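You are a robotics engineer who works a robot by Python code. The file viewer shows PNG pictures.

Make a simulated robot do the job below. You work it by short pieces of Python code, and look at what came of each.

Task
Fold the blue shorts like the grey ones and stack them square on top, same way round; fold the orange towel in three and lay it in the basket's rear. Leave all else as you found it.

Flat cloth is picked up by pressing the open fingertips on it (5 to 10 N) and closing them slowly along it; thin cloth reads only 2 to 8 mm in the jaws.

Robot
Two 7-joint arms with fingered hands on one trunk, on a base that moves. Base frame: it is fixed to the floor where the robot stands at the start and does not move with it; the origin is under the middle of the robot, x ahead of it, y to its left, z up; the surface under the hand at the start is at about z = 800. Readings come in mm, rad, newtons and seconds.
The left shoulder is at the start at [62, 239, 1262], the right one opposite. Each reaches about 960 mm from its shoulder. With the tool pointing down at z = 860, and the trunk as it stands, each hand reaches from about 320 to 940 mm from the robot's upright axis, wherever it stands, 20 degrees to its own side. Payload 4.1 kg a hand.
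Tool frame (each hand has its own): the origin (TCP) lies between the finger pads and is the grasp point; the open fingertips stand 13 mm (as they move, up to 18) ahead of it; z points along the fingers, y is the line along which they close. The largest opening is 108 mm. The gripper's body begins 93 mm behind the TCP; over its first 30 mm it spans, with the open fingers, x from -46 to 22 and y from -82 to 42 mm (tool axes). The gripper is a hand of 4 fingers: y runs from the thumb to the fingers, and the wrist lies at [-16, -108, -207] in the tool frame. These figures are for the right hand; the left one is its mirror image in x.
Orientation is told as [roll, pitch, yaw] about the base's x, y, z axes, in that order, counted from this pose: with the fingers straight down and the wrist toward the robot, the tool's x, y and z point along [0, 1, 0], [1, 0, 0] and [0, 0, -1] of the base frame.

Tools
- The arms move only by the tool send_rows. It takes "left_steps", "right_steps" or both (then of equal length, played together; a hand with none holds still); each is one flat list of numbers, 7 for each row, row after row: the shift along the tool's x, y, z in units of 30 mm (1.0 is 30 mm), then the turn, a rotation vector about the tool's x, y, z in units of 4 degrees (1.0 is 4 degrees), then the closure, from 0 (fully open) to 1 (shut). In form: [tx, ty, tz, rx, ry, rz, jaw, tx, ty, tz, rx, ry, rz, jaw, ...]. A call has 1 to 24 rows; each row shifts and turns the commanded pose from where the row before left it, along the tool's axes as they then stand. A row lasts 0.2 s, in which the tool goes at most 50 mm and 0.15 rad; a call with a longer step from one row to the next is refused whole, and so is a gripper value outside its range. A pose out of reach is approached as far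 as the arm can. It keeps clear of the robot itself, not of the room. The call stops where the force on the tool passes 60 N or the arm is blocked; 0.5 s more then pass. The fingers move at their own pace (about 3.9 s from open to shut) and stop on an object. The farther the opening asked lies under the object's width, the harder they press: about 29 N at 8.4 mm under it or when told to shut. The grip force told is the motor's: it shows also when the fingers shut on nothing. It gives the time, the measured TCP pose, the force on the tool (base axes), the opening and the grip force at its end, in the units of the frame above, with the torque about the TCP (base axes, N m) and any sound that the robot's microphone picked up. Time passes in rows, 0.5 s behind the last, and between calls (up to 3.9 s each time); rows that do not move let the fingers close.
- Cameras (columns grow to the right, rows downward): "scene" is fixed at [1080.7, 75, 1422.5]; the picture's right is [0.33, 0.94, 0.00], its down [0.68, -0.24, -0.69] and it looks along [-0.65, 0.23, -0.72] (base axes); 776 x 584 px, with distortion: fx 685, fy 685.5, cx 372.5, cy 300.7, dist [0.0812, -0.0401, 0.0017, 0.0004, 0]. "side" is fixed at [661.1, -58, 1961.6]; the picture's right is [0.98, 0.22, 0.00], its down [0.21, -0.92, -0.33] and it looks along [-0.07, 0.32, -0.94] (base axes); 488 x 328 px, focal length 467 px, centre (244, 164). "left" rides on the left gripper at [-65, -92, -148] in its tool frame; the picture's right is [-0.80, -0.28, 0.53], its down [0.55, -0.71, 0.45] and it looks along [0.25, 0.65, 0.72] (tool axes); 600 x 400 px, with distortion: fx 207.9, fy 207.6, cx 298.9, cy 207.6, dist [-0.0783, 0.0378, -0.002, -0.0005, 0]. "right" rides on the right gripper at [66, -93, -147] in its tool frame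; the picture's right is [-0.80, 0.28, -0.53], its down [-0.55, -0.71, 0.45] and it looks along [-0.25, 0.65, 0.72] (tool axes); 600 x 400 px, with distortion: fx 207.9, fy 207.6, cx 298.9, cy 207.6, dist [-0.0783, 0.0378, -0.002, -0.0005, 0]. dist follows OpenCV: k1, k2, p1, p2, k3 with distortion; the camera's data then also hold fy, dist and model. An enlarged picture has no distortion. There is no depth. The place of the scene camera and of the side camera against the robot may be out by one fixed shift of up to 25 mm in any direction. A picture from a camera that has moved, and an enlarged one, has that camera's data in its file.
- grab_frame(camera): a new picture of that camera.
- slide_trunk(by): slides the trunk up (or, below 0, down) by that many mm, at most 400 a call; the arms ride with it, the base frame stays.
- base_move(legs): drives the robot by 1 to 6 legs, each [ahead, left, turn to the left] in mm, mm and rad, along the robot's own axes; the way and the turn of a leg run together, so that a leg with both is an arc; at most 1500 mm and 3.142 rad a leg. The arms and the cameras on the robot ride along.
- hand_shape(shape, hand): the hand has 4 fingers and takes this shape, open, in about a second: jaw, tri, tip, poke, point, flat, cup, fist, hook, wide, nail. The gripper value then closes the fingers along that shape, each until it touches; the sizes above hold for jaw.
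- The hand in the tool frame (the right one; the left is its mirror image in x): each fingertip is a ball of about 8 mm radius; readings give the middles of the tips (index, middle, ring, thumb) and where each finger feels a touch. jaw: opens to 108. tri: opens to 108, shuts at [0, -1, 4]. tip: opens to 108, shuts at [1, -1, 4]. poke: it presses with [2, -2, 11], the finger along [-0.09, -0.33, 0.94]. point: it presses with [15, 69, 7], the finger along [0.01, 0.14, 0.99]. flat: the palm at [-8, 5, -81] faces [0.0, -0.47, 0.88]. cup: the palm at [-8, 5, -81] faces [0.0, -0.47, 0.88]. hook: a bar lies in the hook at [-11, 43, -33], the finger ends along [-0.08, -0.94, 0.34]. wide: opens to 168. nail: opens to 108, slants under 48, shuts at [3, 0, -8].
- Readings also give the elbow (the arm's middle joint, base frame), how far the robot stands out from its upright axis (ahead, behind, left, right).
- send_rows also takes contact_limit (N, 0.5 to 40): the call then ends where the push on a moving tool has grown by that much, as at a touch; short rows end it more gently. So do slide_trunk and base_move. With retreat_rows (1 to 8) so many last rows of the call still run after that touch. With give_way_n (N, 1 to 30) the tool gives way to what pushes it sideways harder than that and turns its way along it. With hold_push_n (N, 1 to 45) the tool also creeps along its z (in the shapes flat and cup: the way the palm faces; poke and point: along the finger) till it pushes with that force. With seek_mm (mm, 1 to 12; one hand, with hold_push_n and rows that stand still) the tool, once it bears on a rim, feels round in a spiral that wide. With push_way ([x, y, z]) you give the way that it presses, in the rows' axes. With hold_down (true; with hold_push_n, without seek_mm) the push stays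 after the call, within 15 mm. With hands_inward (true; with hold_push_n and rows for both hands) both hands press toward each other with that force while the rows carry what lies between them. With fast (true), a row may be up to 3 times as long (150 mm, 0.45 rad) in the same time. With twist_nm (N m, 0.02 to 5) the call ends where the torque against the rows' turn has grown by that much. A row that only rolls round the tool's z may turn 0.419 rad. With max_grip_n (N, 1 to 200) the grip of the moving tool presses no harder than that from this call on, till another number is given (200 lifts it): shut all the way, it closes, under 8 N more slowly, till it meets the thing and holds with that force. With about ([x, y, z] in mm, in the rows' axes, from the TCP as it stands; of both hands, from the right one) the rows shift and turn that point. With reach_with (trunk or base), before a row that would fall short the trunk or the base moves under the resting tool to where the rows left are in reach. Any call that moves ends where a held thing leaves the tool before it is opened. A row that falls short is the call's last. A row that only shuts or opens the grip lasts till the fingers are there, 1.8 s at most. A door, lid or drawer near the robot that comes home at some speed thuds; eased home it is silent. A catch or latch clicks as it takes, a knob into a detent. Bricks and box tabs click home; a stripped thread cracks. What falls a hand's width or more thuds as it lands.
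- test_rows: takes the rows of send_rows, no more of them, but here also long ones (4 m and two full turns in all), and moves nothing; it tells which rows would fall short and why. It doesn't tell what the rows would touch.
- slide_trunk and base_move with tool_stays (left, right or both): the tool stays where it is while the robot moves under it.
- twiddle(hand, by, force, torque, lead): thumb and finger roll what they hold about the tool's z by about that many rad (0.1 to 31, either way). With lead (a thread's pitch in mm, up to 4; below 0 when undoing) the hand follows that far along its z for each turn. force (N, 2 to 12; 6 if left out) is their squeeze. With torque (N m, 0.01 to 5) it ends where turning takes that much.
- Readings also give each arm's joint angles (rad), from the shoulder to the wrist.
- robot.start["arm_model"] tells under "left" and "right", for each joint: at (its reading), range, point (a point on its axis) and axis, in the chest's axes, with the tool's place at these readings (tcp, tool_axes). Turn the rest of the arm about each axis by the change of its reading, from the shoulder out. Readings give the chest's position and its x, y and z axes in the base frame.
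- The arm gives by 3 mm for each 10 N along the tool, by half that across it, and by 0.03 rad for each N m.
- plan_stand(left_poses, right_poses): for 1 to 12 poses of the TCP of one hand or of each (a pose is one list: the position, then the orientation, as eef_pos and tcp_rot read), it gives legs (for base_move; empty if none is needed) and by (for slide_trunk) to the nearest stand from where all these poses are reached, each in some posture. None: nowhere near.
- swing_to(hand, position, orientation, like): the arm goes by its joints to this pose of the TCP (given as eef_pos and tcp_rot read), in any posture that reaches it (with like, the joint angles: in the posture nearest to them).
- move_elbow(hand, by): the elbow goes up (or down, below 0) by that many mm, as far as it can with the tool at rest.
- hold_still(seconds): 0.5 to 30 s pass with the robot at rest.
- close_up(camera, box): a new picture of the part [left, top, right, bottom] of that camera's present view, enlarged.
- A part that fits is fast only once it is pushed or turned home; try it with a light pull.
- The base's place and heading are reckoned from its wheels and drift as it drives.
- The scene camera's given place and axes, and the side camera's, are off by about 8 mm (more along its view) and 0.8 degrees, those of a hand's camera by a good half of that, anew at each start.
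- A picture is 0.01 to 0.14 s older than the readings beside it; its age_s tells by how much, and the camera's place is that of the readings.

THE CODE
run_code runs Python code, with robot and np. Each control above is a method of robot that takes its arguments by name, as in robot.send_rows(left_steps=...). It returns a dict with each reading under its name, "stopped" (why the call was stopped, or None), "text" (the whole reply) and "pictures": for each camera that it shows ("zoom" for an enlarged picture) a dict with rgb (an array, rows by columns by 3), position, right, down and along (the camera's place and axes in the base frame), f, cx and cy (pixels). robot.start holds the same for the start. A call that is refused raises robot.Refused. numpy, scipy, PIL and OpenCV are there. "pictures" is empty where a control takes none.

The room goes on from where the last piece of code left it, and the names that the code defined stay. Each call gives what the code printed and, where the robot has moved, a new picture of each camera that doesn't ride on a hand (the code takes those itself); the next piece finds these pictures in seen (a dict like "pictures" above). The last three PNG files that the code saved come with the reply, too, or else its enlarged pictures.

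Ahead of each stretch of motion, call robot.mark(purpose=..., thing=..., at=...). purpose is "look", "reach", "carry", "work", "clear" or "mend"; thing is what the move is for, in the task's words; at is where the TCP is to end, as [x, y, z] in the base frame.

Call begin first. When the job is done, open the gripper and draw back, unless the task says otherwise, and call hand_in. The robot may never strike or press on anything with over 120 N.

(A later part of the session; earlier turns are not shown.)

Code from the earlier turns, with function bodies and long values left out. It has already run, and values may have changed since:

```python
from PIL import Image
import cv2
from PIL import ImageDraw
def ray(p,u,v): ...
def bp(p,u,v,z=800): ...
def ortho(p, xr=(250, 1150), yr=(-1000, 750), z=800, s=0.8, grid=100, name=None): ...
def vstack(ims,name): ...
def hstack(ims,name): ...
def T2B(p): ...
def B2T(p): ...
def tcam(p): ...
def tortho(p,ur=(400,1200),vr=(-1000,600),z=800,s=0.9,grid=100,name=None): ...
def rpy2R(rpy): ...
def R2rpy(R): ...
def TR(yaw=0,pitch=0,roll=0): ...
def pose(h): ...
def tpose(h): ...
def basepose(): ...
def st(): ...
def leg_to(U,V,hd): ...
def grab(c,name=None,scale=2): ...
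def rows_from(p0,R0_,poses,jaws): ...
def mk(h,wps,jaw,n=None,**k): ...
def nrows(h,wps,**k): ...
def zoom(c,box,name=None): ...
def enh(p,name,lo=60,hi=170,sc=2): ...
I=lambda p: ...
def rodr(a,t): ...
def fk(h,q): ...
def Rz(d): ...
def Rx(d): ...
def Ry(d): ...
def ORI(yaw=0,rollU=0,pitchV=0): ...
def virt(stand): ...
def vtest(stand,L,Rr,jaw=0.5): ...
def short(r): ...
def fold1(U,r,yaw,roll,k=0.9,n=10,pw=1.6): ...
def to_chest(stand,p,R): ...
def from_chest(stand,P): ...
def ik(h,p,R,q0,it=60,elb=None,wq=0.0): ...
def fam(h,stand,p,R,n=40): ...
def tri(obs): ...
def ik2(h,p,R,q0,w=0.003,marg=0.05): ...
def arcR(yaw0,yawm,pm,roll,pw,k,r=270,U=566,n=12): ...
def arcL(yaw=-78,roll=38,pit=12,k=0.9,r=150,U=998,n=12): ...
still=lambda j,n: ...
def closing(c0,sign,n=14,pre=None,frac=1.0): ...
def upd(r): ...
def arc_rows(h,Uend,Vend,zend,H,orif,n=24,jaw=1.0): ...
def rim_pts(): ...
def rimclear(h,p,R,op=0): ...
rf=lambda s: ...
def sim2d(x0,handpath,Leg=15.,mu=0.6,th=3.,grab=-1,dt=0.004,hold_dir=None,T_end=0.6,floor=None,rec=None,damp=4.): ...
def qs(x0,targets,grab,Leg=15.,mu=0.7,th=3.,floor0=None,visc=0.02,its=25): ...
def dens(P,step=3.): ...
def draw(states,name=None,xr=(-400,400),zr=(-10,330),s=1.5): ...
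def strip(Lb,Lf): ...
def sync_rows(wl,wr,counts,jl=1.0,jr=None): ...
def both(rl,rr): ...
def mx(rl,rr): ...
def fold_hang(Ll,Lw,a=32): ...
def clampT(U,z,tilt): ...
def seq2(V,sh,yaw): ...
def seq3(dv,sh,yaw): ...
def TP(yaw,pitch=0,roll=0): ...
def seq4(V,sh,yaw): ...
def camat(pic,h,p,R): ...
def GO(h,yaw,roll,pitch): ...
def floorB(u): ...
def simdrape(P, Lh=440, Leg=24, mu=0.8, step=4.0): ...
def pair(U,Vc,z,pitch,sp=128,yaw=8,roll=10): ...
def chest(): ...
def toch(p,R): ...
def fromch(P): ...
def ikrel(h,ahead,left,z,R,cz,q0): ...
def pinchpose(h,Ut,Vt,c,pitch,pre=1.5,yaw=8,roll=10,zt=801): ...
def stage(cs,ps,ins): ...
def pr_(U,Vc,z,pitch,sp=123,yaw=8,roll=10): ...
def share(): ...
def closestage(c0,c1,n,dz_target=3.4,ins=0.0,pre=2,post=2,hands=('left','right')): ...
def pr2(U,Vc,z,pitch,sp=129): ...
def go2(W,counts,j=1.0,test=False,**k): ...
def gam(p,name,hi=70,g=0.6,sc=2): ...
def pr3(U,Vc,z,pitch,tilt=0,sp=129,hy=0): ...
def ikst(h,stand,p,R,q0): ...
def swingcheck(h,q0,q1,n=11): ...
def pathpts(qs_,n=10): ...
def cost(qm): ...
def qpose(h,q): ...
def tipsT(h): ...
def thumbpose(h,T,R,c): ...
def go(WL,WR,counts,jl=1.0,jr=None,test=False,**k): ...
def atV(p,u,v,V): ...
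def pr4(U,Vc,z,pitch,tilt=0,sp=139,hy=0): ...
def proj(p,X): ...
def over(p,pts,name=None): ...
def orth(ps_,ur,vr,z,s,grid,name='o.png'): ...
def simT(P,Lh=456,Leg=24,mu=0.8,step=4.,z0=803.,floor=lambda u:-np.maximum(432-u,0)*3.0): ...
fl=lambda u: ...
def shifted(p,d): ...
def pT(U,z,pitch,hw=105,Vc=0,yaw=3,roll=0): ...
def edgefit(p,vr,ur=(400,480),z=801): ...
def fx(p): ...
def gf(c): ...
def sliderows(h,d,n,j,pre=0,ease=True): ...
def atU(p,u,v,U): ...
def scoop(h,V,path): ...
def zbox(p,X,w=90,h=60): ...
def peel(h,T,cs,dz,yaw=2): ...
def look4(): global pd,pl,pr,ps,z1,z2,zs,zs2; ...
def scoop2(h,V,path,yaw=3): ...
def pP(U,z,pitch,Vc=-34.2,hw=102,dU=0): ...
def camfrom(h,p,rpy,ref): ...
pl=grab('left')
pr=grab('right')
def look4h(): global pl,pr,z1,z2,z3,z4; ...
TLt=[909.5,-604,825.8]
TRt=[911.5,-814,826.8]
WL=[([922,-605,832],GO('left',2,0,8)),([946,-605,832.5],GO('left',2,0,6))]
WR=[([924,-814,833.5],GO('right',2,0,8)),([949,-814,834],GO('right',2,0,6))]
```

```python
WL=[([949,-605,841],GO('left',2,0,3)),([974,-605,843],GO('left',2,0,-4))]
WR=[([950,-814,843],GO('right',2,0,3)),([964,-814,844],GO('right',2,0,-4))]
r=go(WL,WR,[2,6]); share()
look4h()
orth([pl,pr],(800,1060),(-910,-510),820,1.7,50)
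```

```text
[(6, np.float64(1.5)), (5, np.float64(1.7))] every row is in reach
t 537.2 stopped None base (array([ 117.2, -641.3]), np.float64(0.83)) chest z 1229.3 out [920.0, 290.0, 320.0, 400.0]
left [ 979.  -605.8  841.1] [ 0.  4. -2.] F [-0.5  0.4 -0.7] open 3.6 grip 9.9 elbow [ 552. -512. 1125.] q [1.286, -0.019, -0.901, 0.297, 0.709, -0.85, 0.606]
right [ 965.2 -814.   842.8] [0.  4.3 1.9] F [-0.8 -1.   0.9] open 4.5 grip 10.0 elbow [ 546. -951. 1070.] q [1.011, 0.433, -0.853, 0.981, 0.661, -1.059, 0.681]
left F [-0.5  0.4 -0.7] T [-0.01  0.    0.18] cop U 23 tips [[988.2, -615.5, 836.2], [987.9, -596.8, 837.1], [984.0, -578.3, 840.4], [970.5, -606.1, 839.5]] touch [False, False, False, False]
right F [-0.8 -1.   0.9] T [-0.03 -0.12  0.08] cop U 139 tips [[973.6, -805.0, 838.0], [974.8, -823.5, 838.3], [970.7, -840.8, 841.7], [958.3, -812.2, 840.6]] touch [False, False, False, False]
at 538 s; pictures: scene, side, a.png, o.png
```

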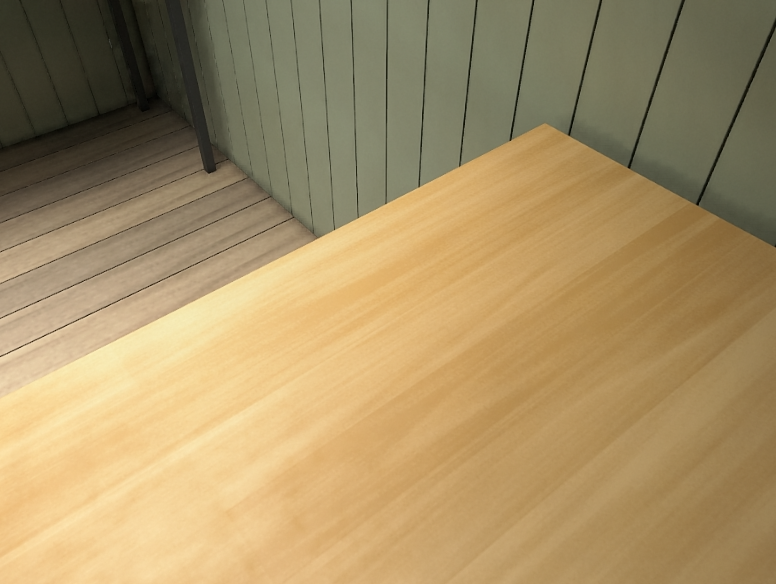

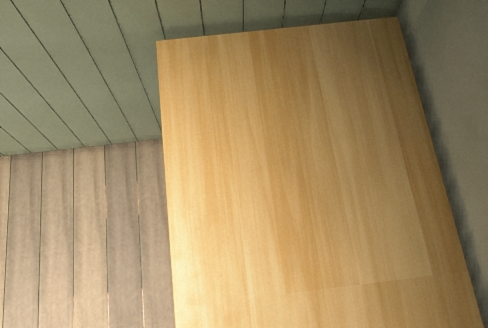

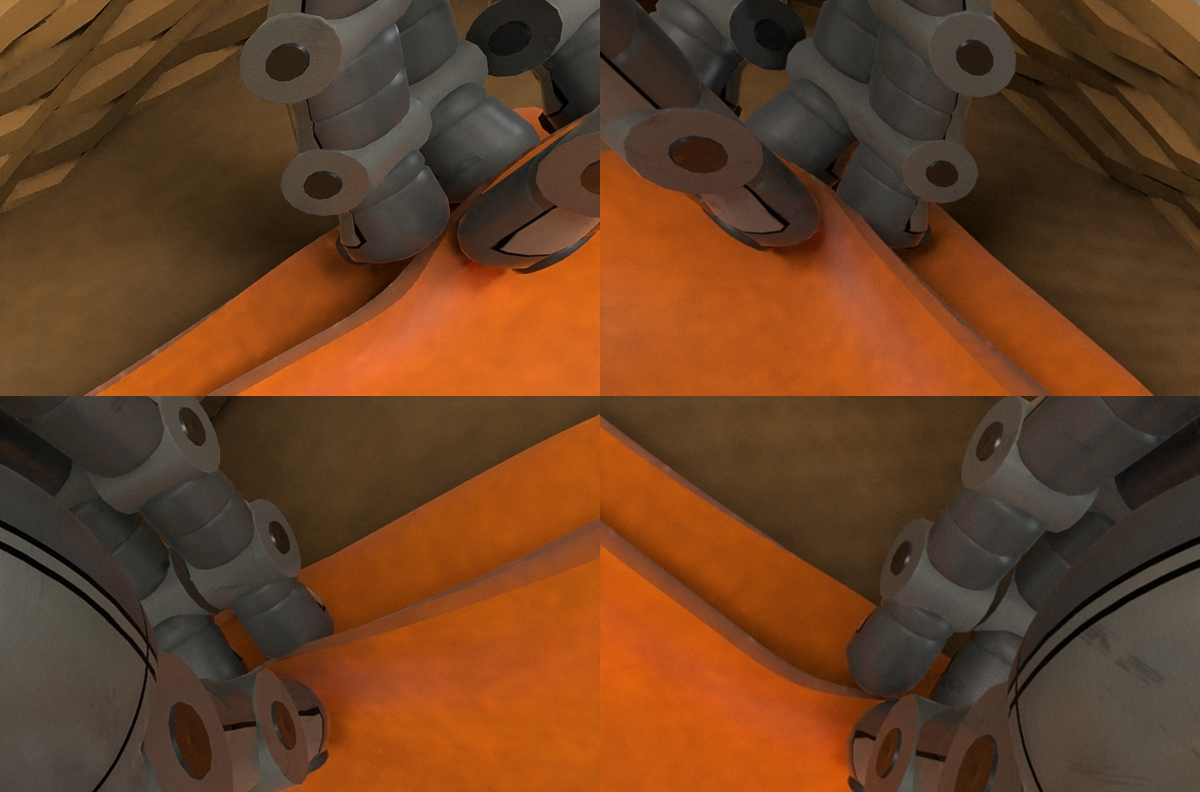

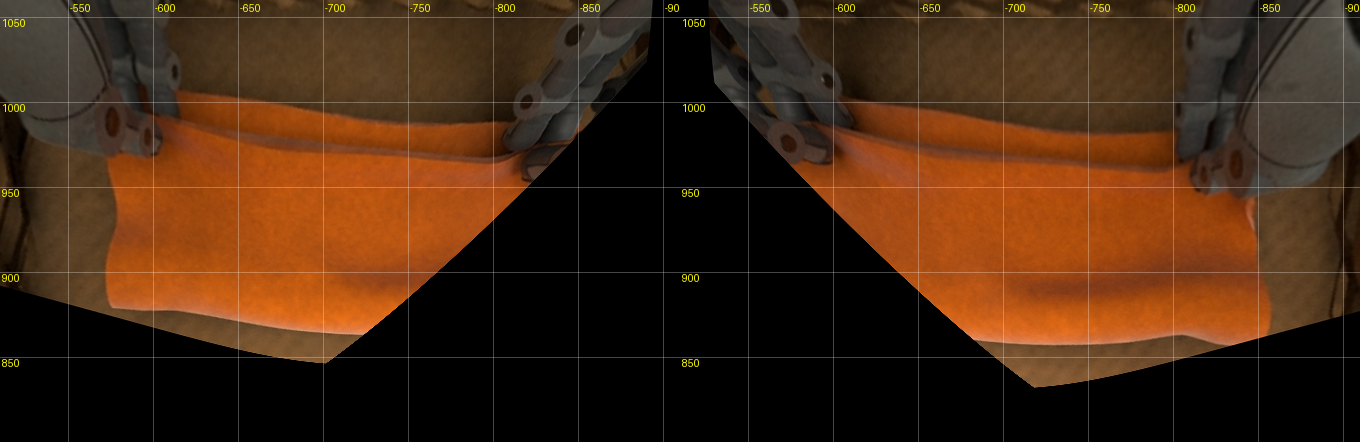

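```python
robot.mark(purpose='clear',thing='orange towel',at=T2B([925,-600,900]).tolist())
WL=[([982,-605.5,846],GO('left',2,0,2)),([980,-605,858],GO('left',2,0,5)),([925,-603,895],GO('left',3,0,0))]
WR=[([972,-814,847],GO('right',2,0,2)),([972,-814,859],GO('right',2,0,5)),([915,-817,895],GO('right',3,0,0))]
r=go(WL,WR,[4,3,4],jl=[0.96,0.74,0.58,0.55])
pl=grab('left'); pr=grab('right')
z1=zoom('left',zbox(pl,[920,-790,822],180,120)); z2=zoom('right',zbox(pr,[935,-630,822],180,120))
hstack([I(z1),I(z2)],'a.png')
orth([pl,pr],(800,1060),(-910,-510),824,1.7,50)
```

```text
[(23, np.float64(1.5)), (24, np.float64(1.6))] every row is in reach
t 540.9 stopped None base (array([ 117.2, -641.3]), np.float64(0.83)) chest z 1228.9 out [880.0, 290.0, 320.0, 470.0]
left [ 919.8 -602.7  897.3] [-0.1  0.  -3.2] F [-1.6  0.9 -0.9] open 45.6 grip 0.1 elbow [ 530. -394. 1040.] q [0.986, 0.209, -0.737, 1.183, 0.361, -1.288, 0.803]
right [ 913.9 -817.7  894.8] [ 0.1 -0.4  3. ] F [-1.1 -0.2  1.3] open 46.1 grip 0.0 elbow [  515. -1020.  1055.] q [0.89, 0.593, -0.812, 1.436, 0.562, -1.215, 0.829]
at 541 s; pictures: scene, side, a.png, o.png
```

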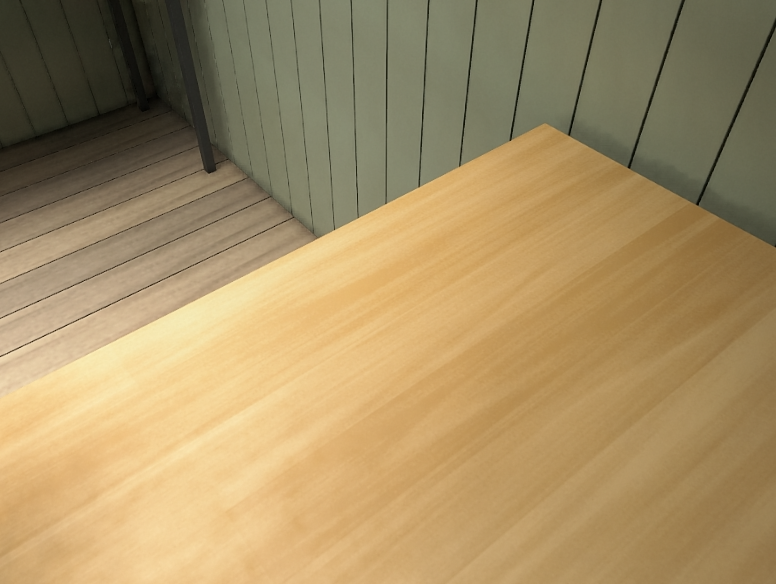

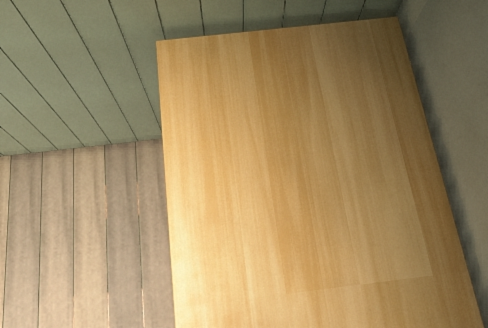

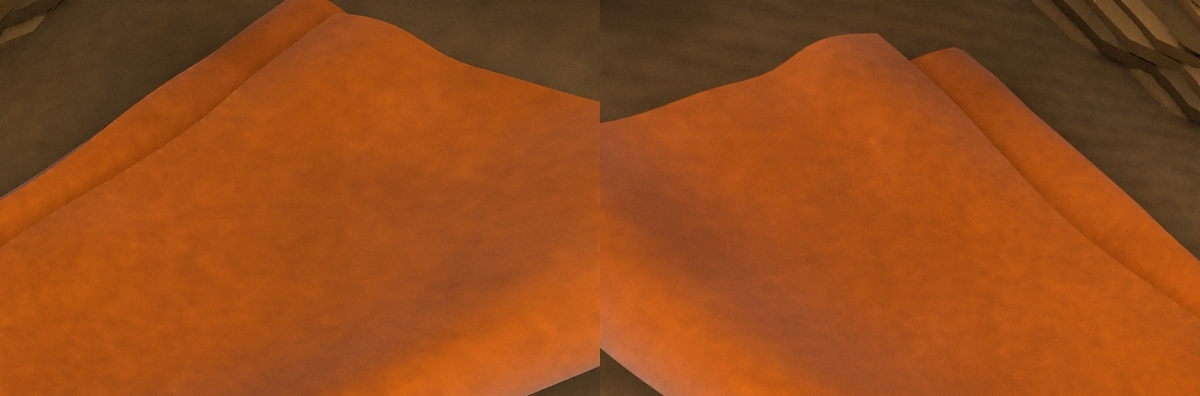

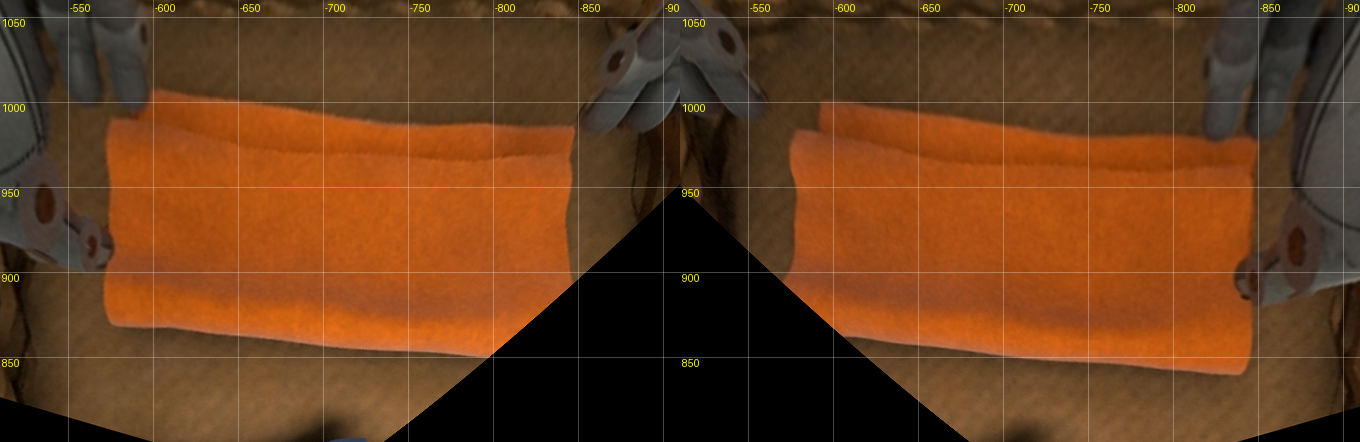

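```python
vstack([I(pl).resize((1200,800),Image.LANCZOS),I(pr).resize((1200,800),Image.LANCZOS)],'a.png')
def profile(p,V,ur=(830,1020),zr=(790,870),s=4):
    U=ur[0]+(np.arange(int((ur[1]-ur[0])*s))+.5)/s; Z=zr[1]-(np.arange(int((zr[1]-zr[0])*s))+.5)/s
    ZZ,UU=np.meshgrid(Z,U,indexing='ij'); uv=proj(p,T2B(np.stack([UU,np.full_like(UU,V),ZZ],-1))).astype(np.float32)
    im=Image.fromarray(cv2.remap(np.ascontiguousarray(p['rgb']),uv[...,0],uv[...,1],cv2.INTER_CUBIC)); d=ImageDraw.Draw(im,'RGBA')
    for z in range(zr[0],zr[1]+1,10): d.line([(0,(zr[1]-z)*s),(im.width,(zr[1]-z)*s)],fill=(255,255,255,70)); d.text((2,(zr[1]-z)*s),str(z),fill=(255,255,0,255))
    for u in range(850,ur[1],25): d.line([((u-ur[0])*s,0),((u-ur[0])*s,im.height)],fill=(255,255,255,70)); d.text(((u-ur[0])*s+2,2),str(u),fill=(255,255,0,255))
    return im
vstack([profile(pl,-846),profile(pr,-574)],'b.png')
```

```text
at 541 s; pictures: a.png, b.png
```

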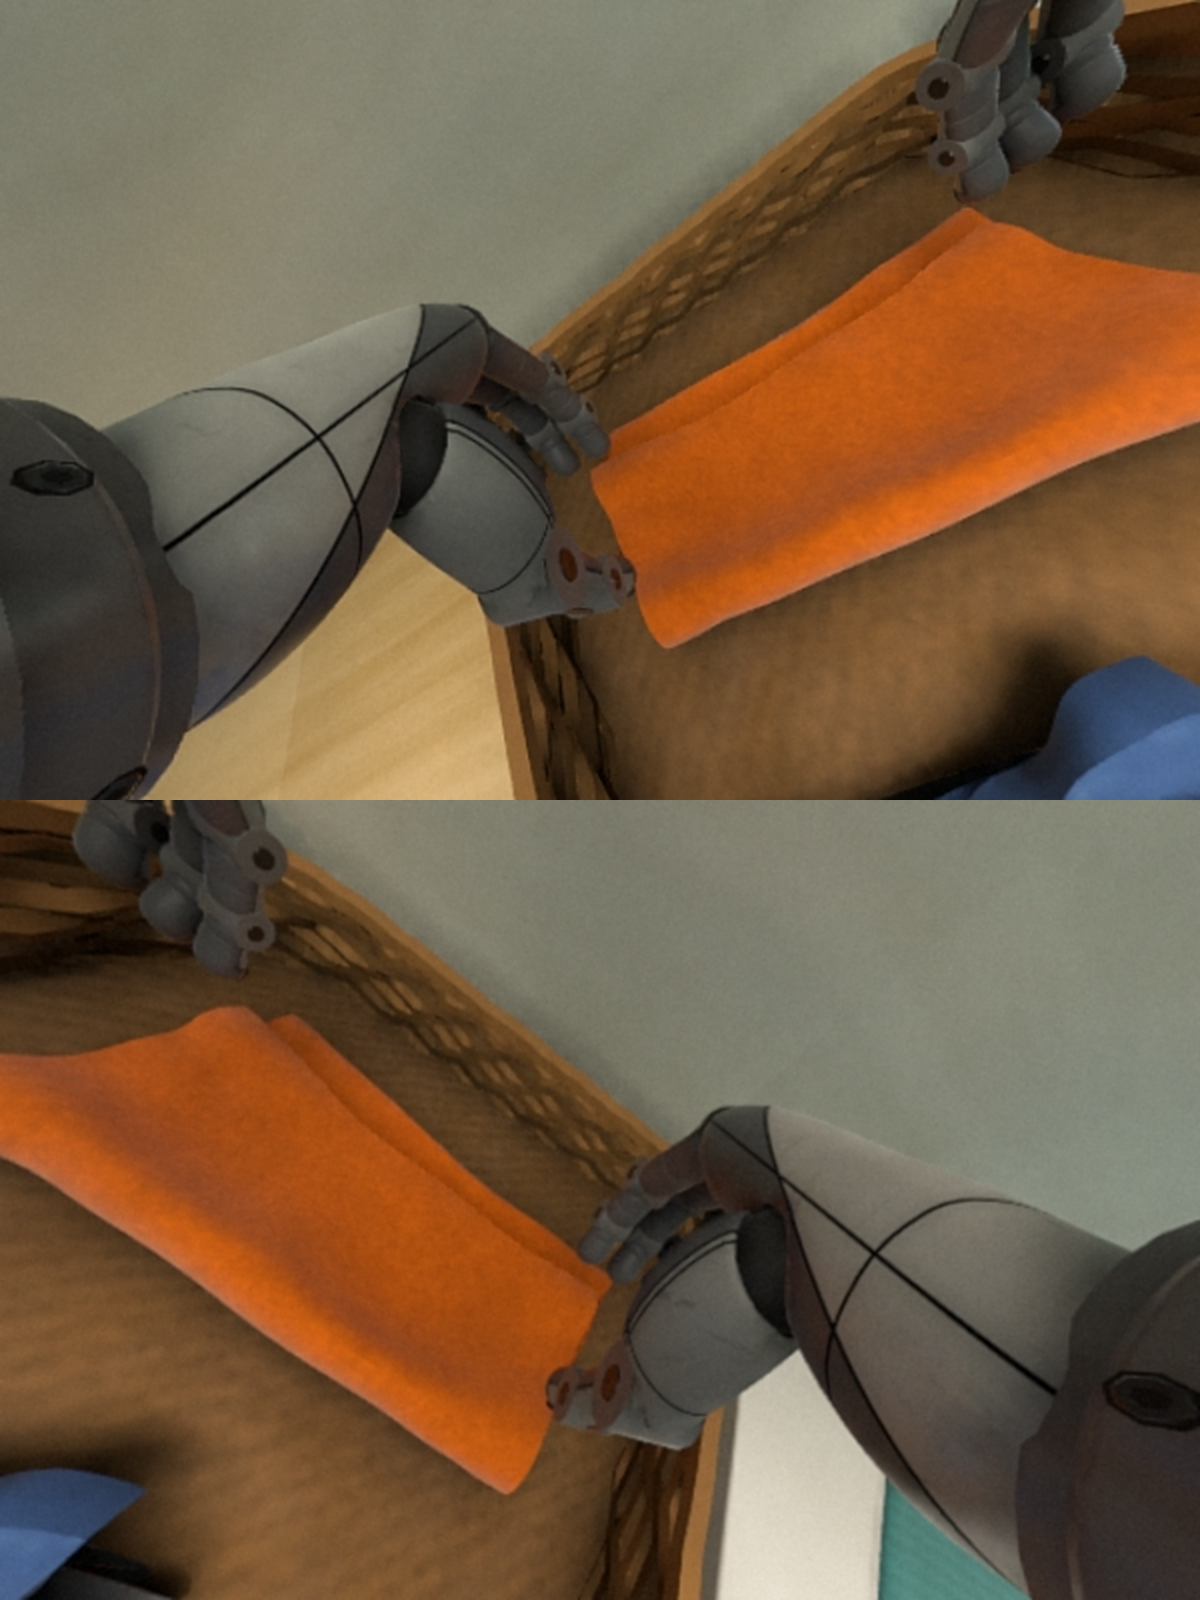

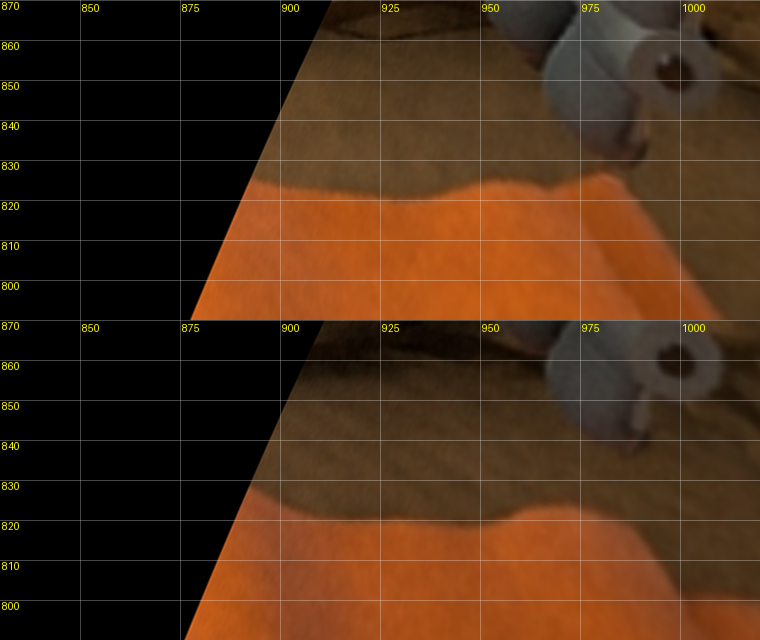

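```python
robot.mark(purpose='clear',thing='orange towel',at=T2B([735,-560,1050]).tolist())
WL=[([860,-585,975],GO('left',4,3,-6)),([735,-560,1050],GO('left',4,6,-14))]
WR=[([858,-830,975],GO('right',4,3,-6)),([735,-845,1050],GO('right',4,6,-14))]
r=go(WL,WR,[4,7],jl=[0.55,0.33,0.0])
pl=grab('left'); pr=grab('right')
vstack([I(pl).resize((1200,800),Image.LANCZOS),I(pr).resize((1200,800),Image.LANCZOS)],'a.png')
orth([pl,pr],(440,1100),(-950,-470),824,1.3,50)
```

```text
[(27, np.float64(1.7)), (27, np.float64(1.8))] every row is in reach
t 544.1 stopped None base (array([ 117.2, -641.3]), np.float64(0.83)) chest z 1229.2 out [710.0, 290.0, 430.0, 570.0]
left [ 734.1 -560.2 1049.6] [-6.9 13.3 -3.7] F [-0.   1.6 -3.2] open 104.9 grip 0.0 elbow [ 525. -282. 1072.] q [0.969, 0.506, -0.606, 2.002, 0.862, -1.929, 1.134]
right [ 735.5 -844.3 1050.5] [ 6.7 13.8  3.9] F [-1.8 -1.3  1.6] open 104.7 grip 0.0 elbow [  481. -1119.  1114.] q [0.871, 0.89, -0.546, 2.089, 1.082, -1.749, 1.059]
at 544 s; pictures: scene, side, a.png, o.png
```

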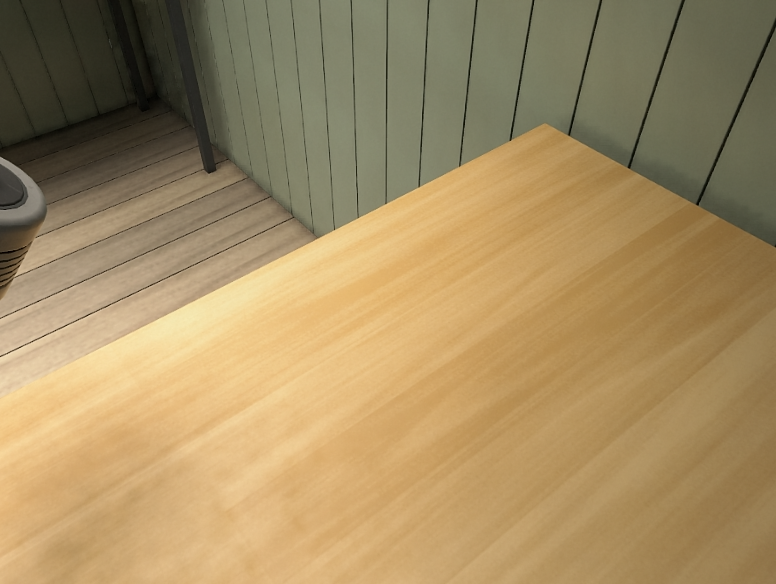

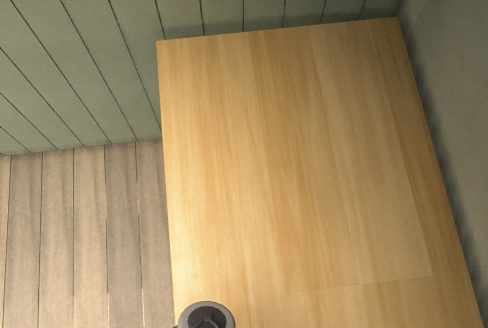

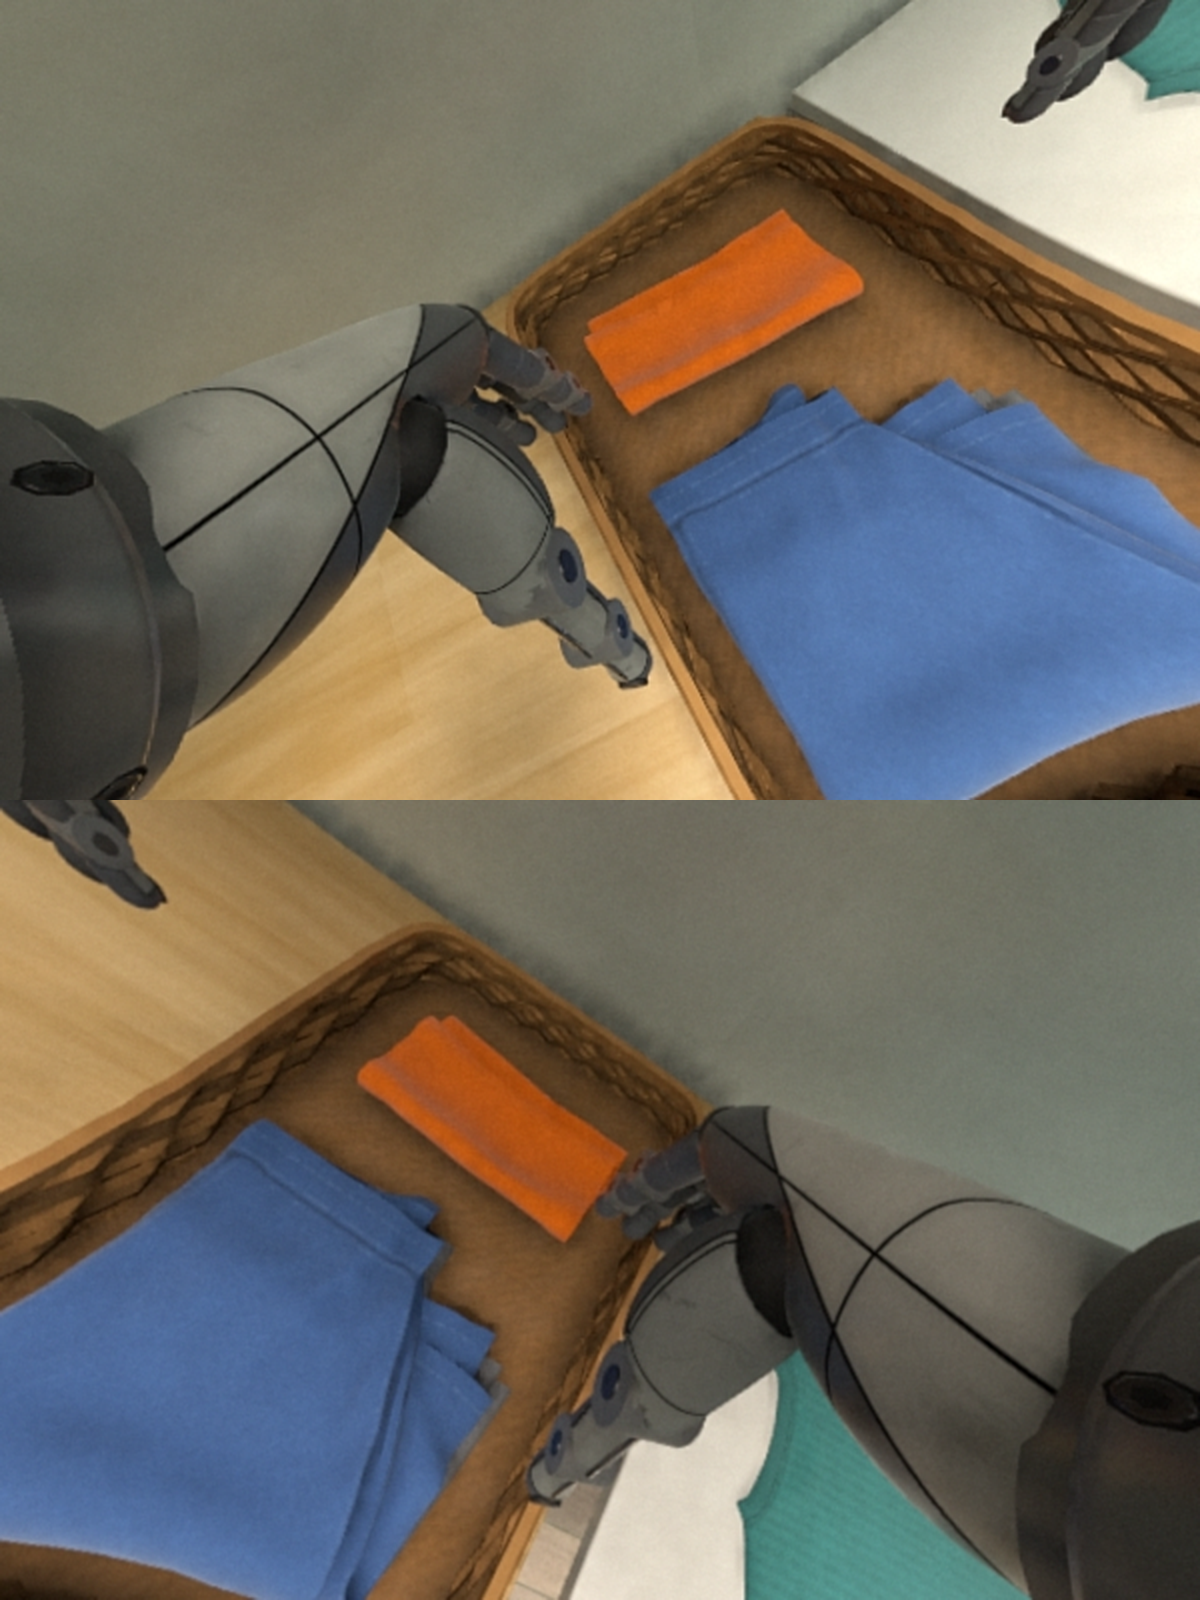

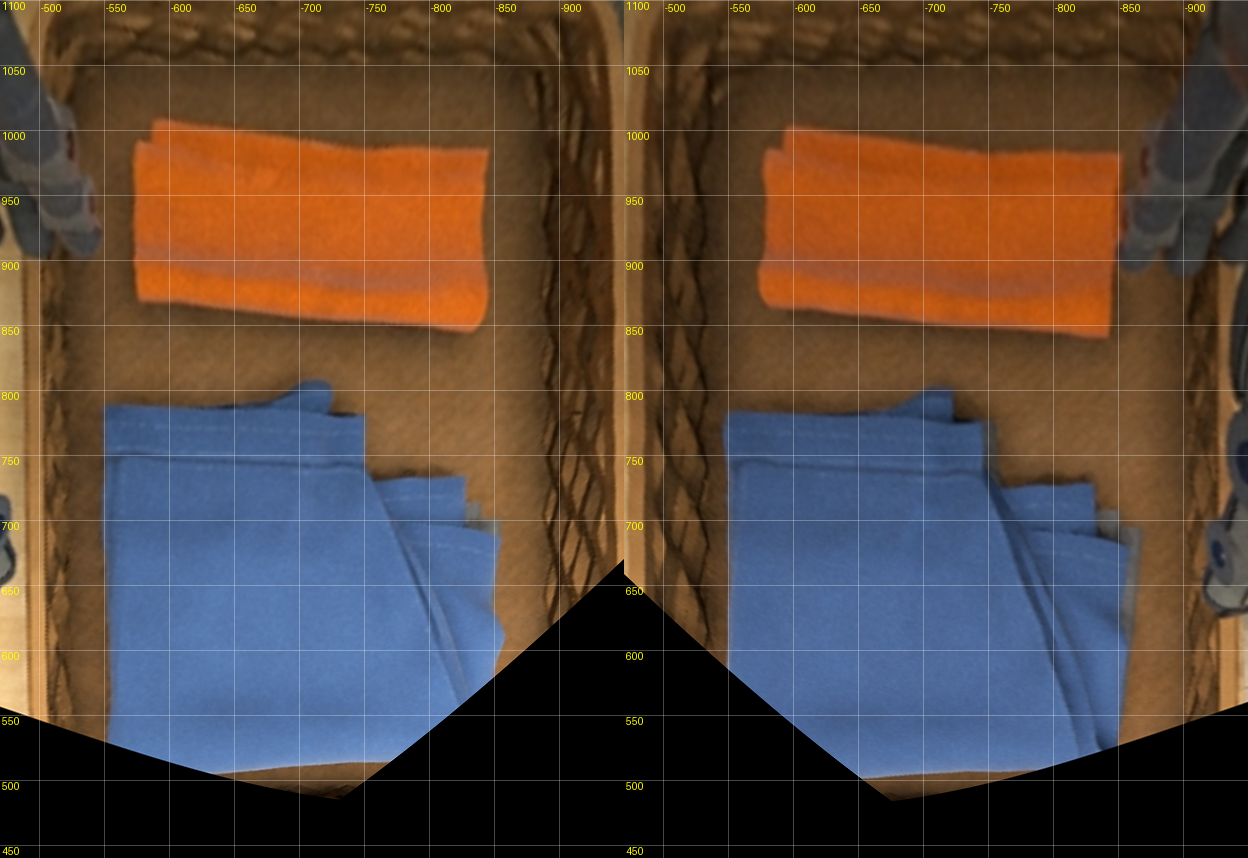

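```python
a0=tortho(pl,(640,1060),(-900,-520),824,1.6,50)
r=upd(robot.hold_still(seconds=4))
pl2=grab('left'); a1=tortho(pl2,(640,1060),(-900,-520),824,1.6,50)
hstack([a0,a1],'o.png')
m=lambda im:(lambda x:(x[...,0]>160)&(x[...,2]<70)&(x[...,1]<125))(np.array(im).astype(int))
for im in (a0,a1):
    ys,xs=np.nonzero(m(im)); print(len(ys),round(1060-ys.mean()/1.6,1),round(-520-xs.mean()/1.6,1))
st()
```

```text
89792 925.0 -709.0
81546 927.2 -711.0
t 548.1 stopped None base (array([ 117.2, -641.3]), np.float64(0.83)) chest z 1229.2 out [710.0, 290.0, 430.0, 570.0]
left [ 734.1 -560.3 1049.7] [-6.9 13.3 -3.7] F [-0.1  1.7 -3.2] open 104.9 grip 0.0 elbow [ 525. -282. 1072.] q [0.969, 0.506, -0.606, 2.002, 0.862, -1.929, 1.134]
right [ 735.5 -844.2 1050.5] [ 6.7 13.7  3.9] F [-1.7 -1.2  1.5] open 104.7 grip 0.0 elbow [  481. -1119.  1114.] q [0.871, 0.89, -0.546, 2.089, 1.08, -1.749, 1.059]
at 548 s; pictures: scene, side, o.png
```

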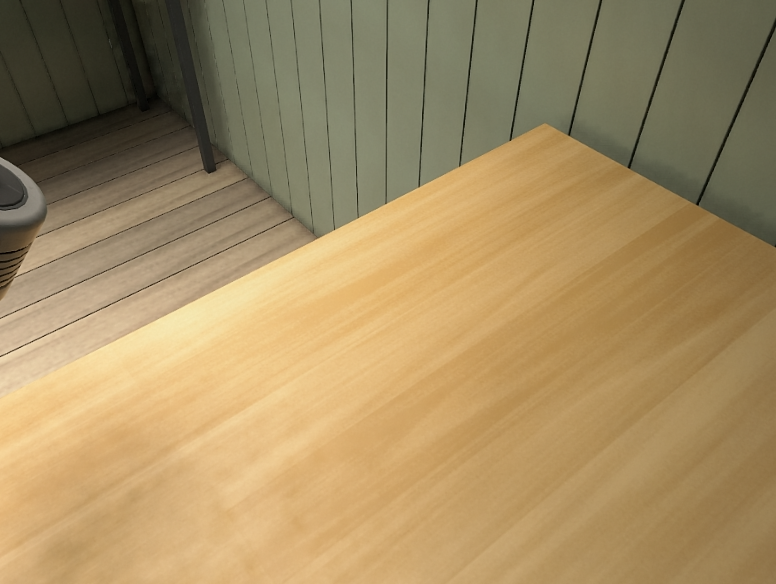

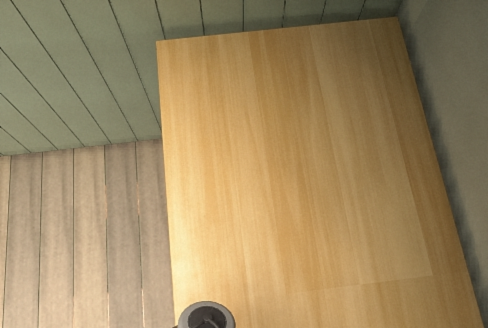

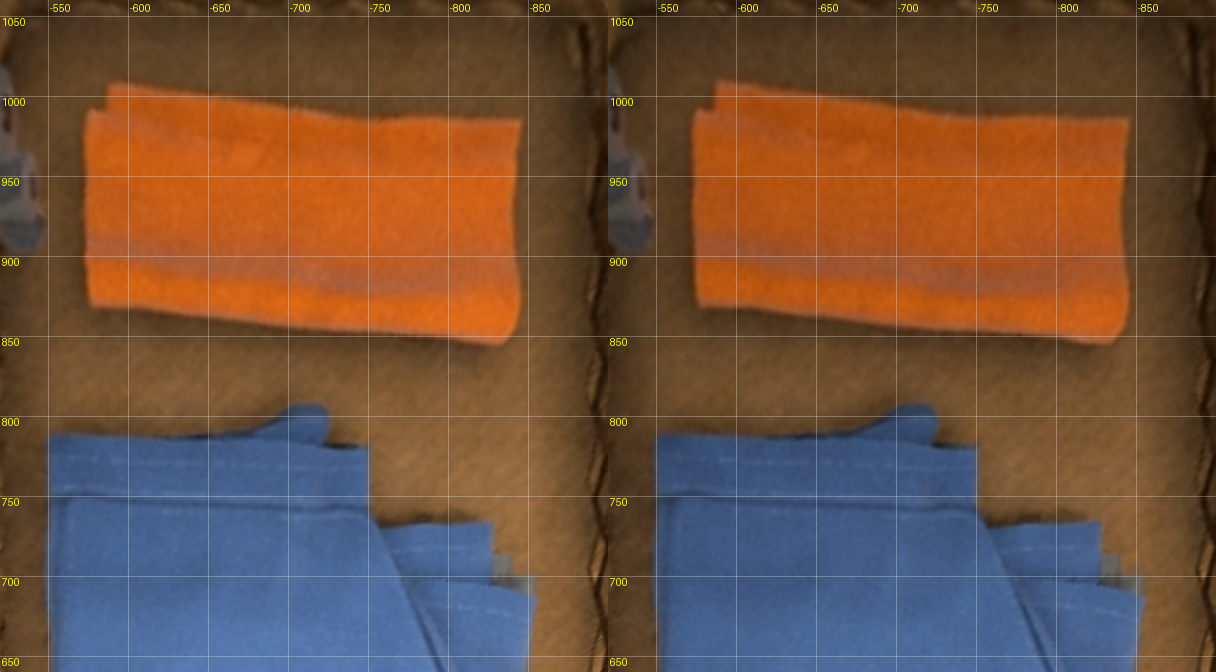

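Request:
hand_in()

```text
Handed in.
```

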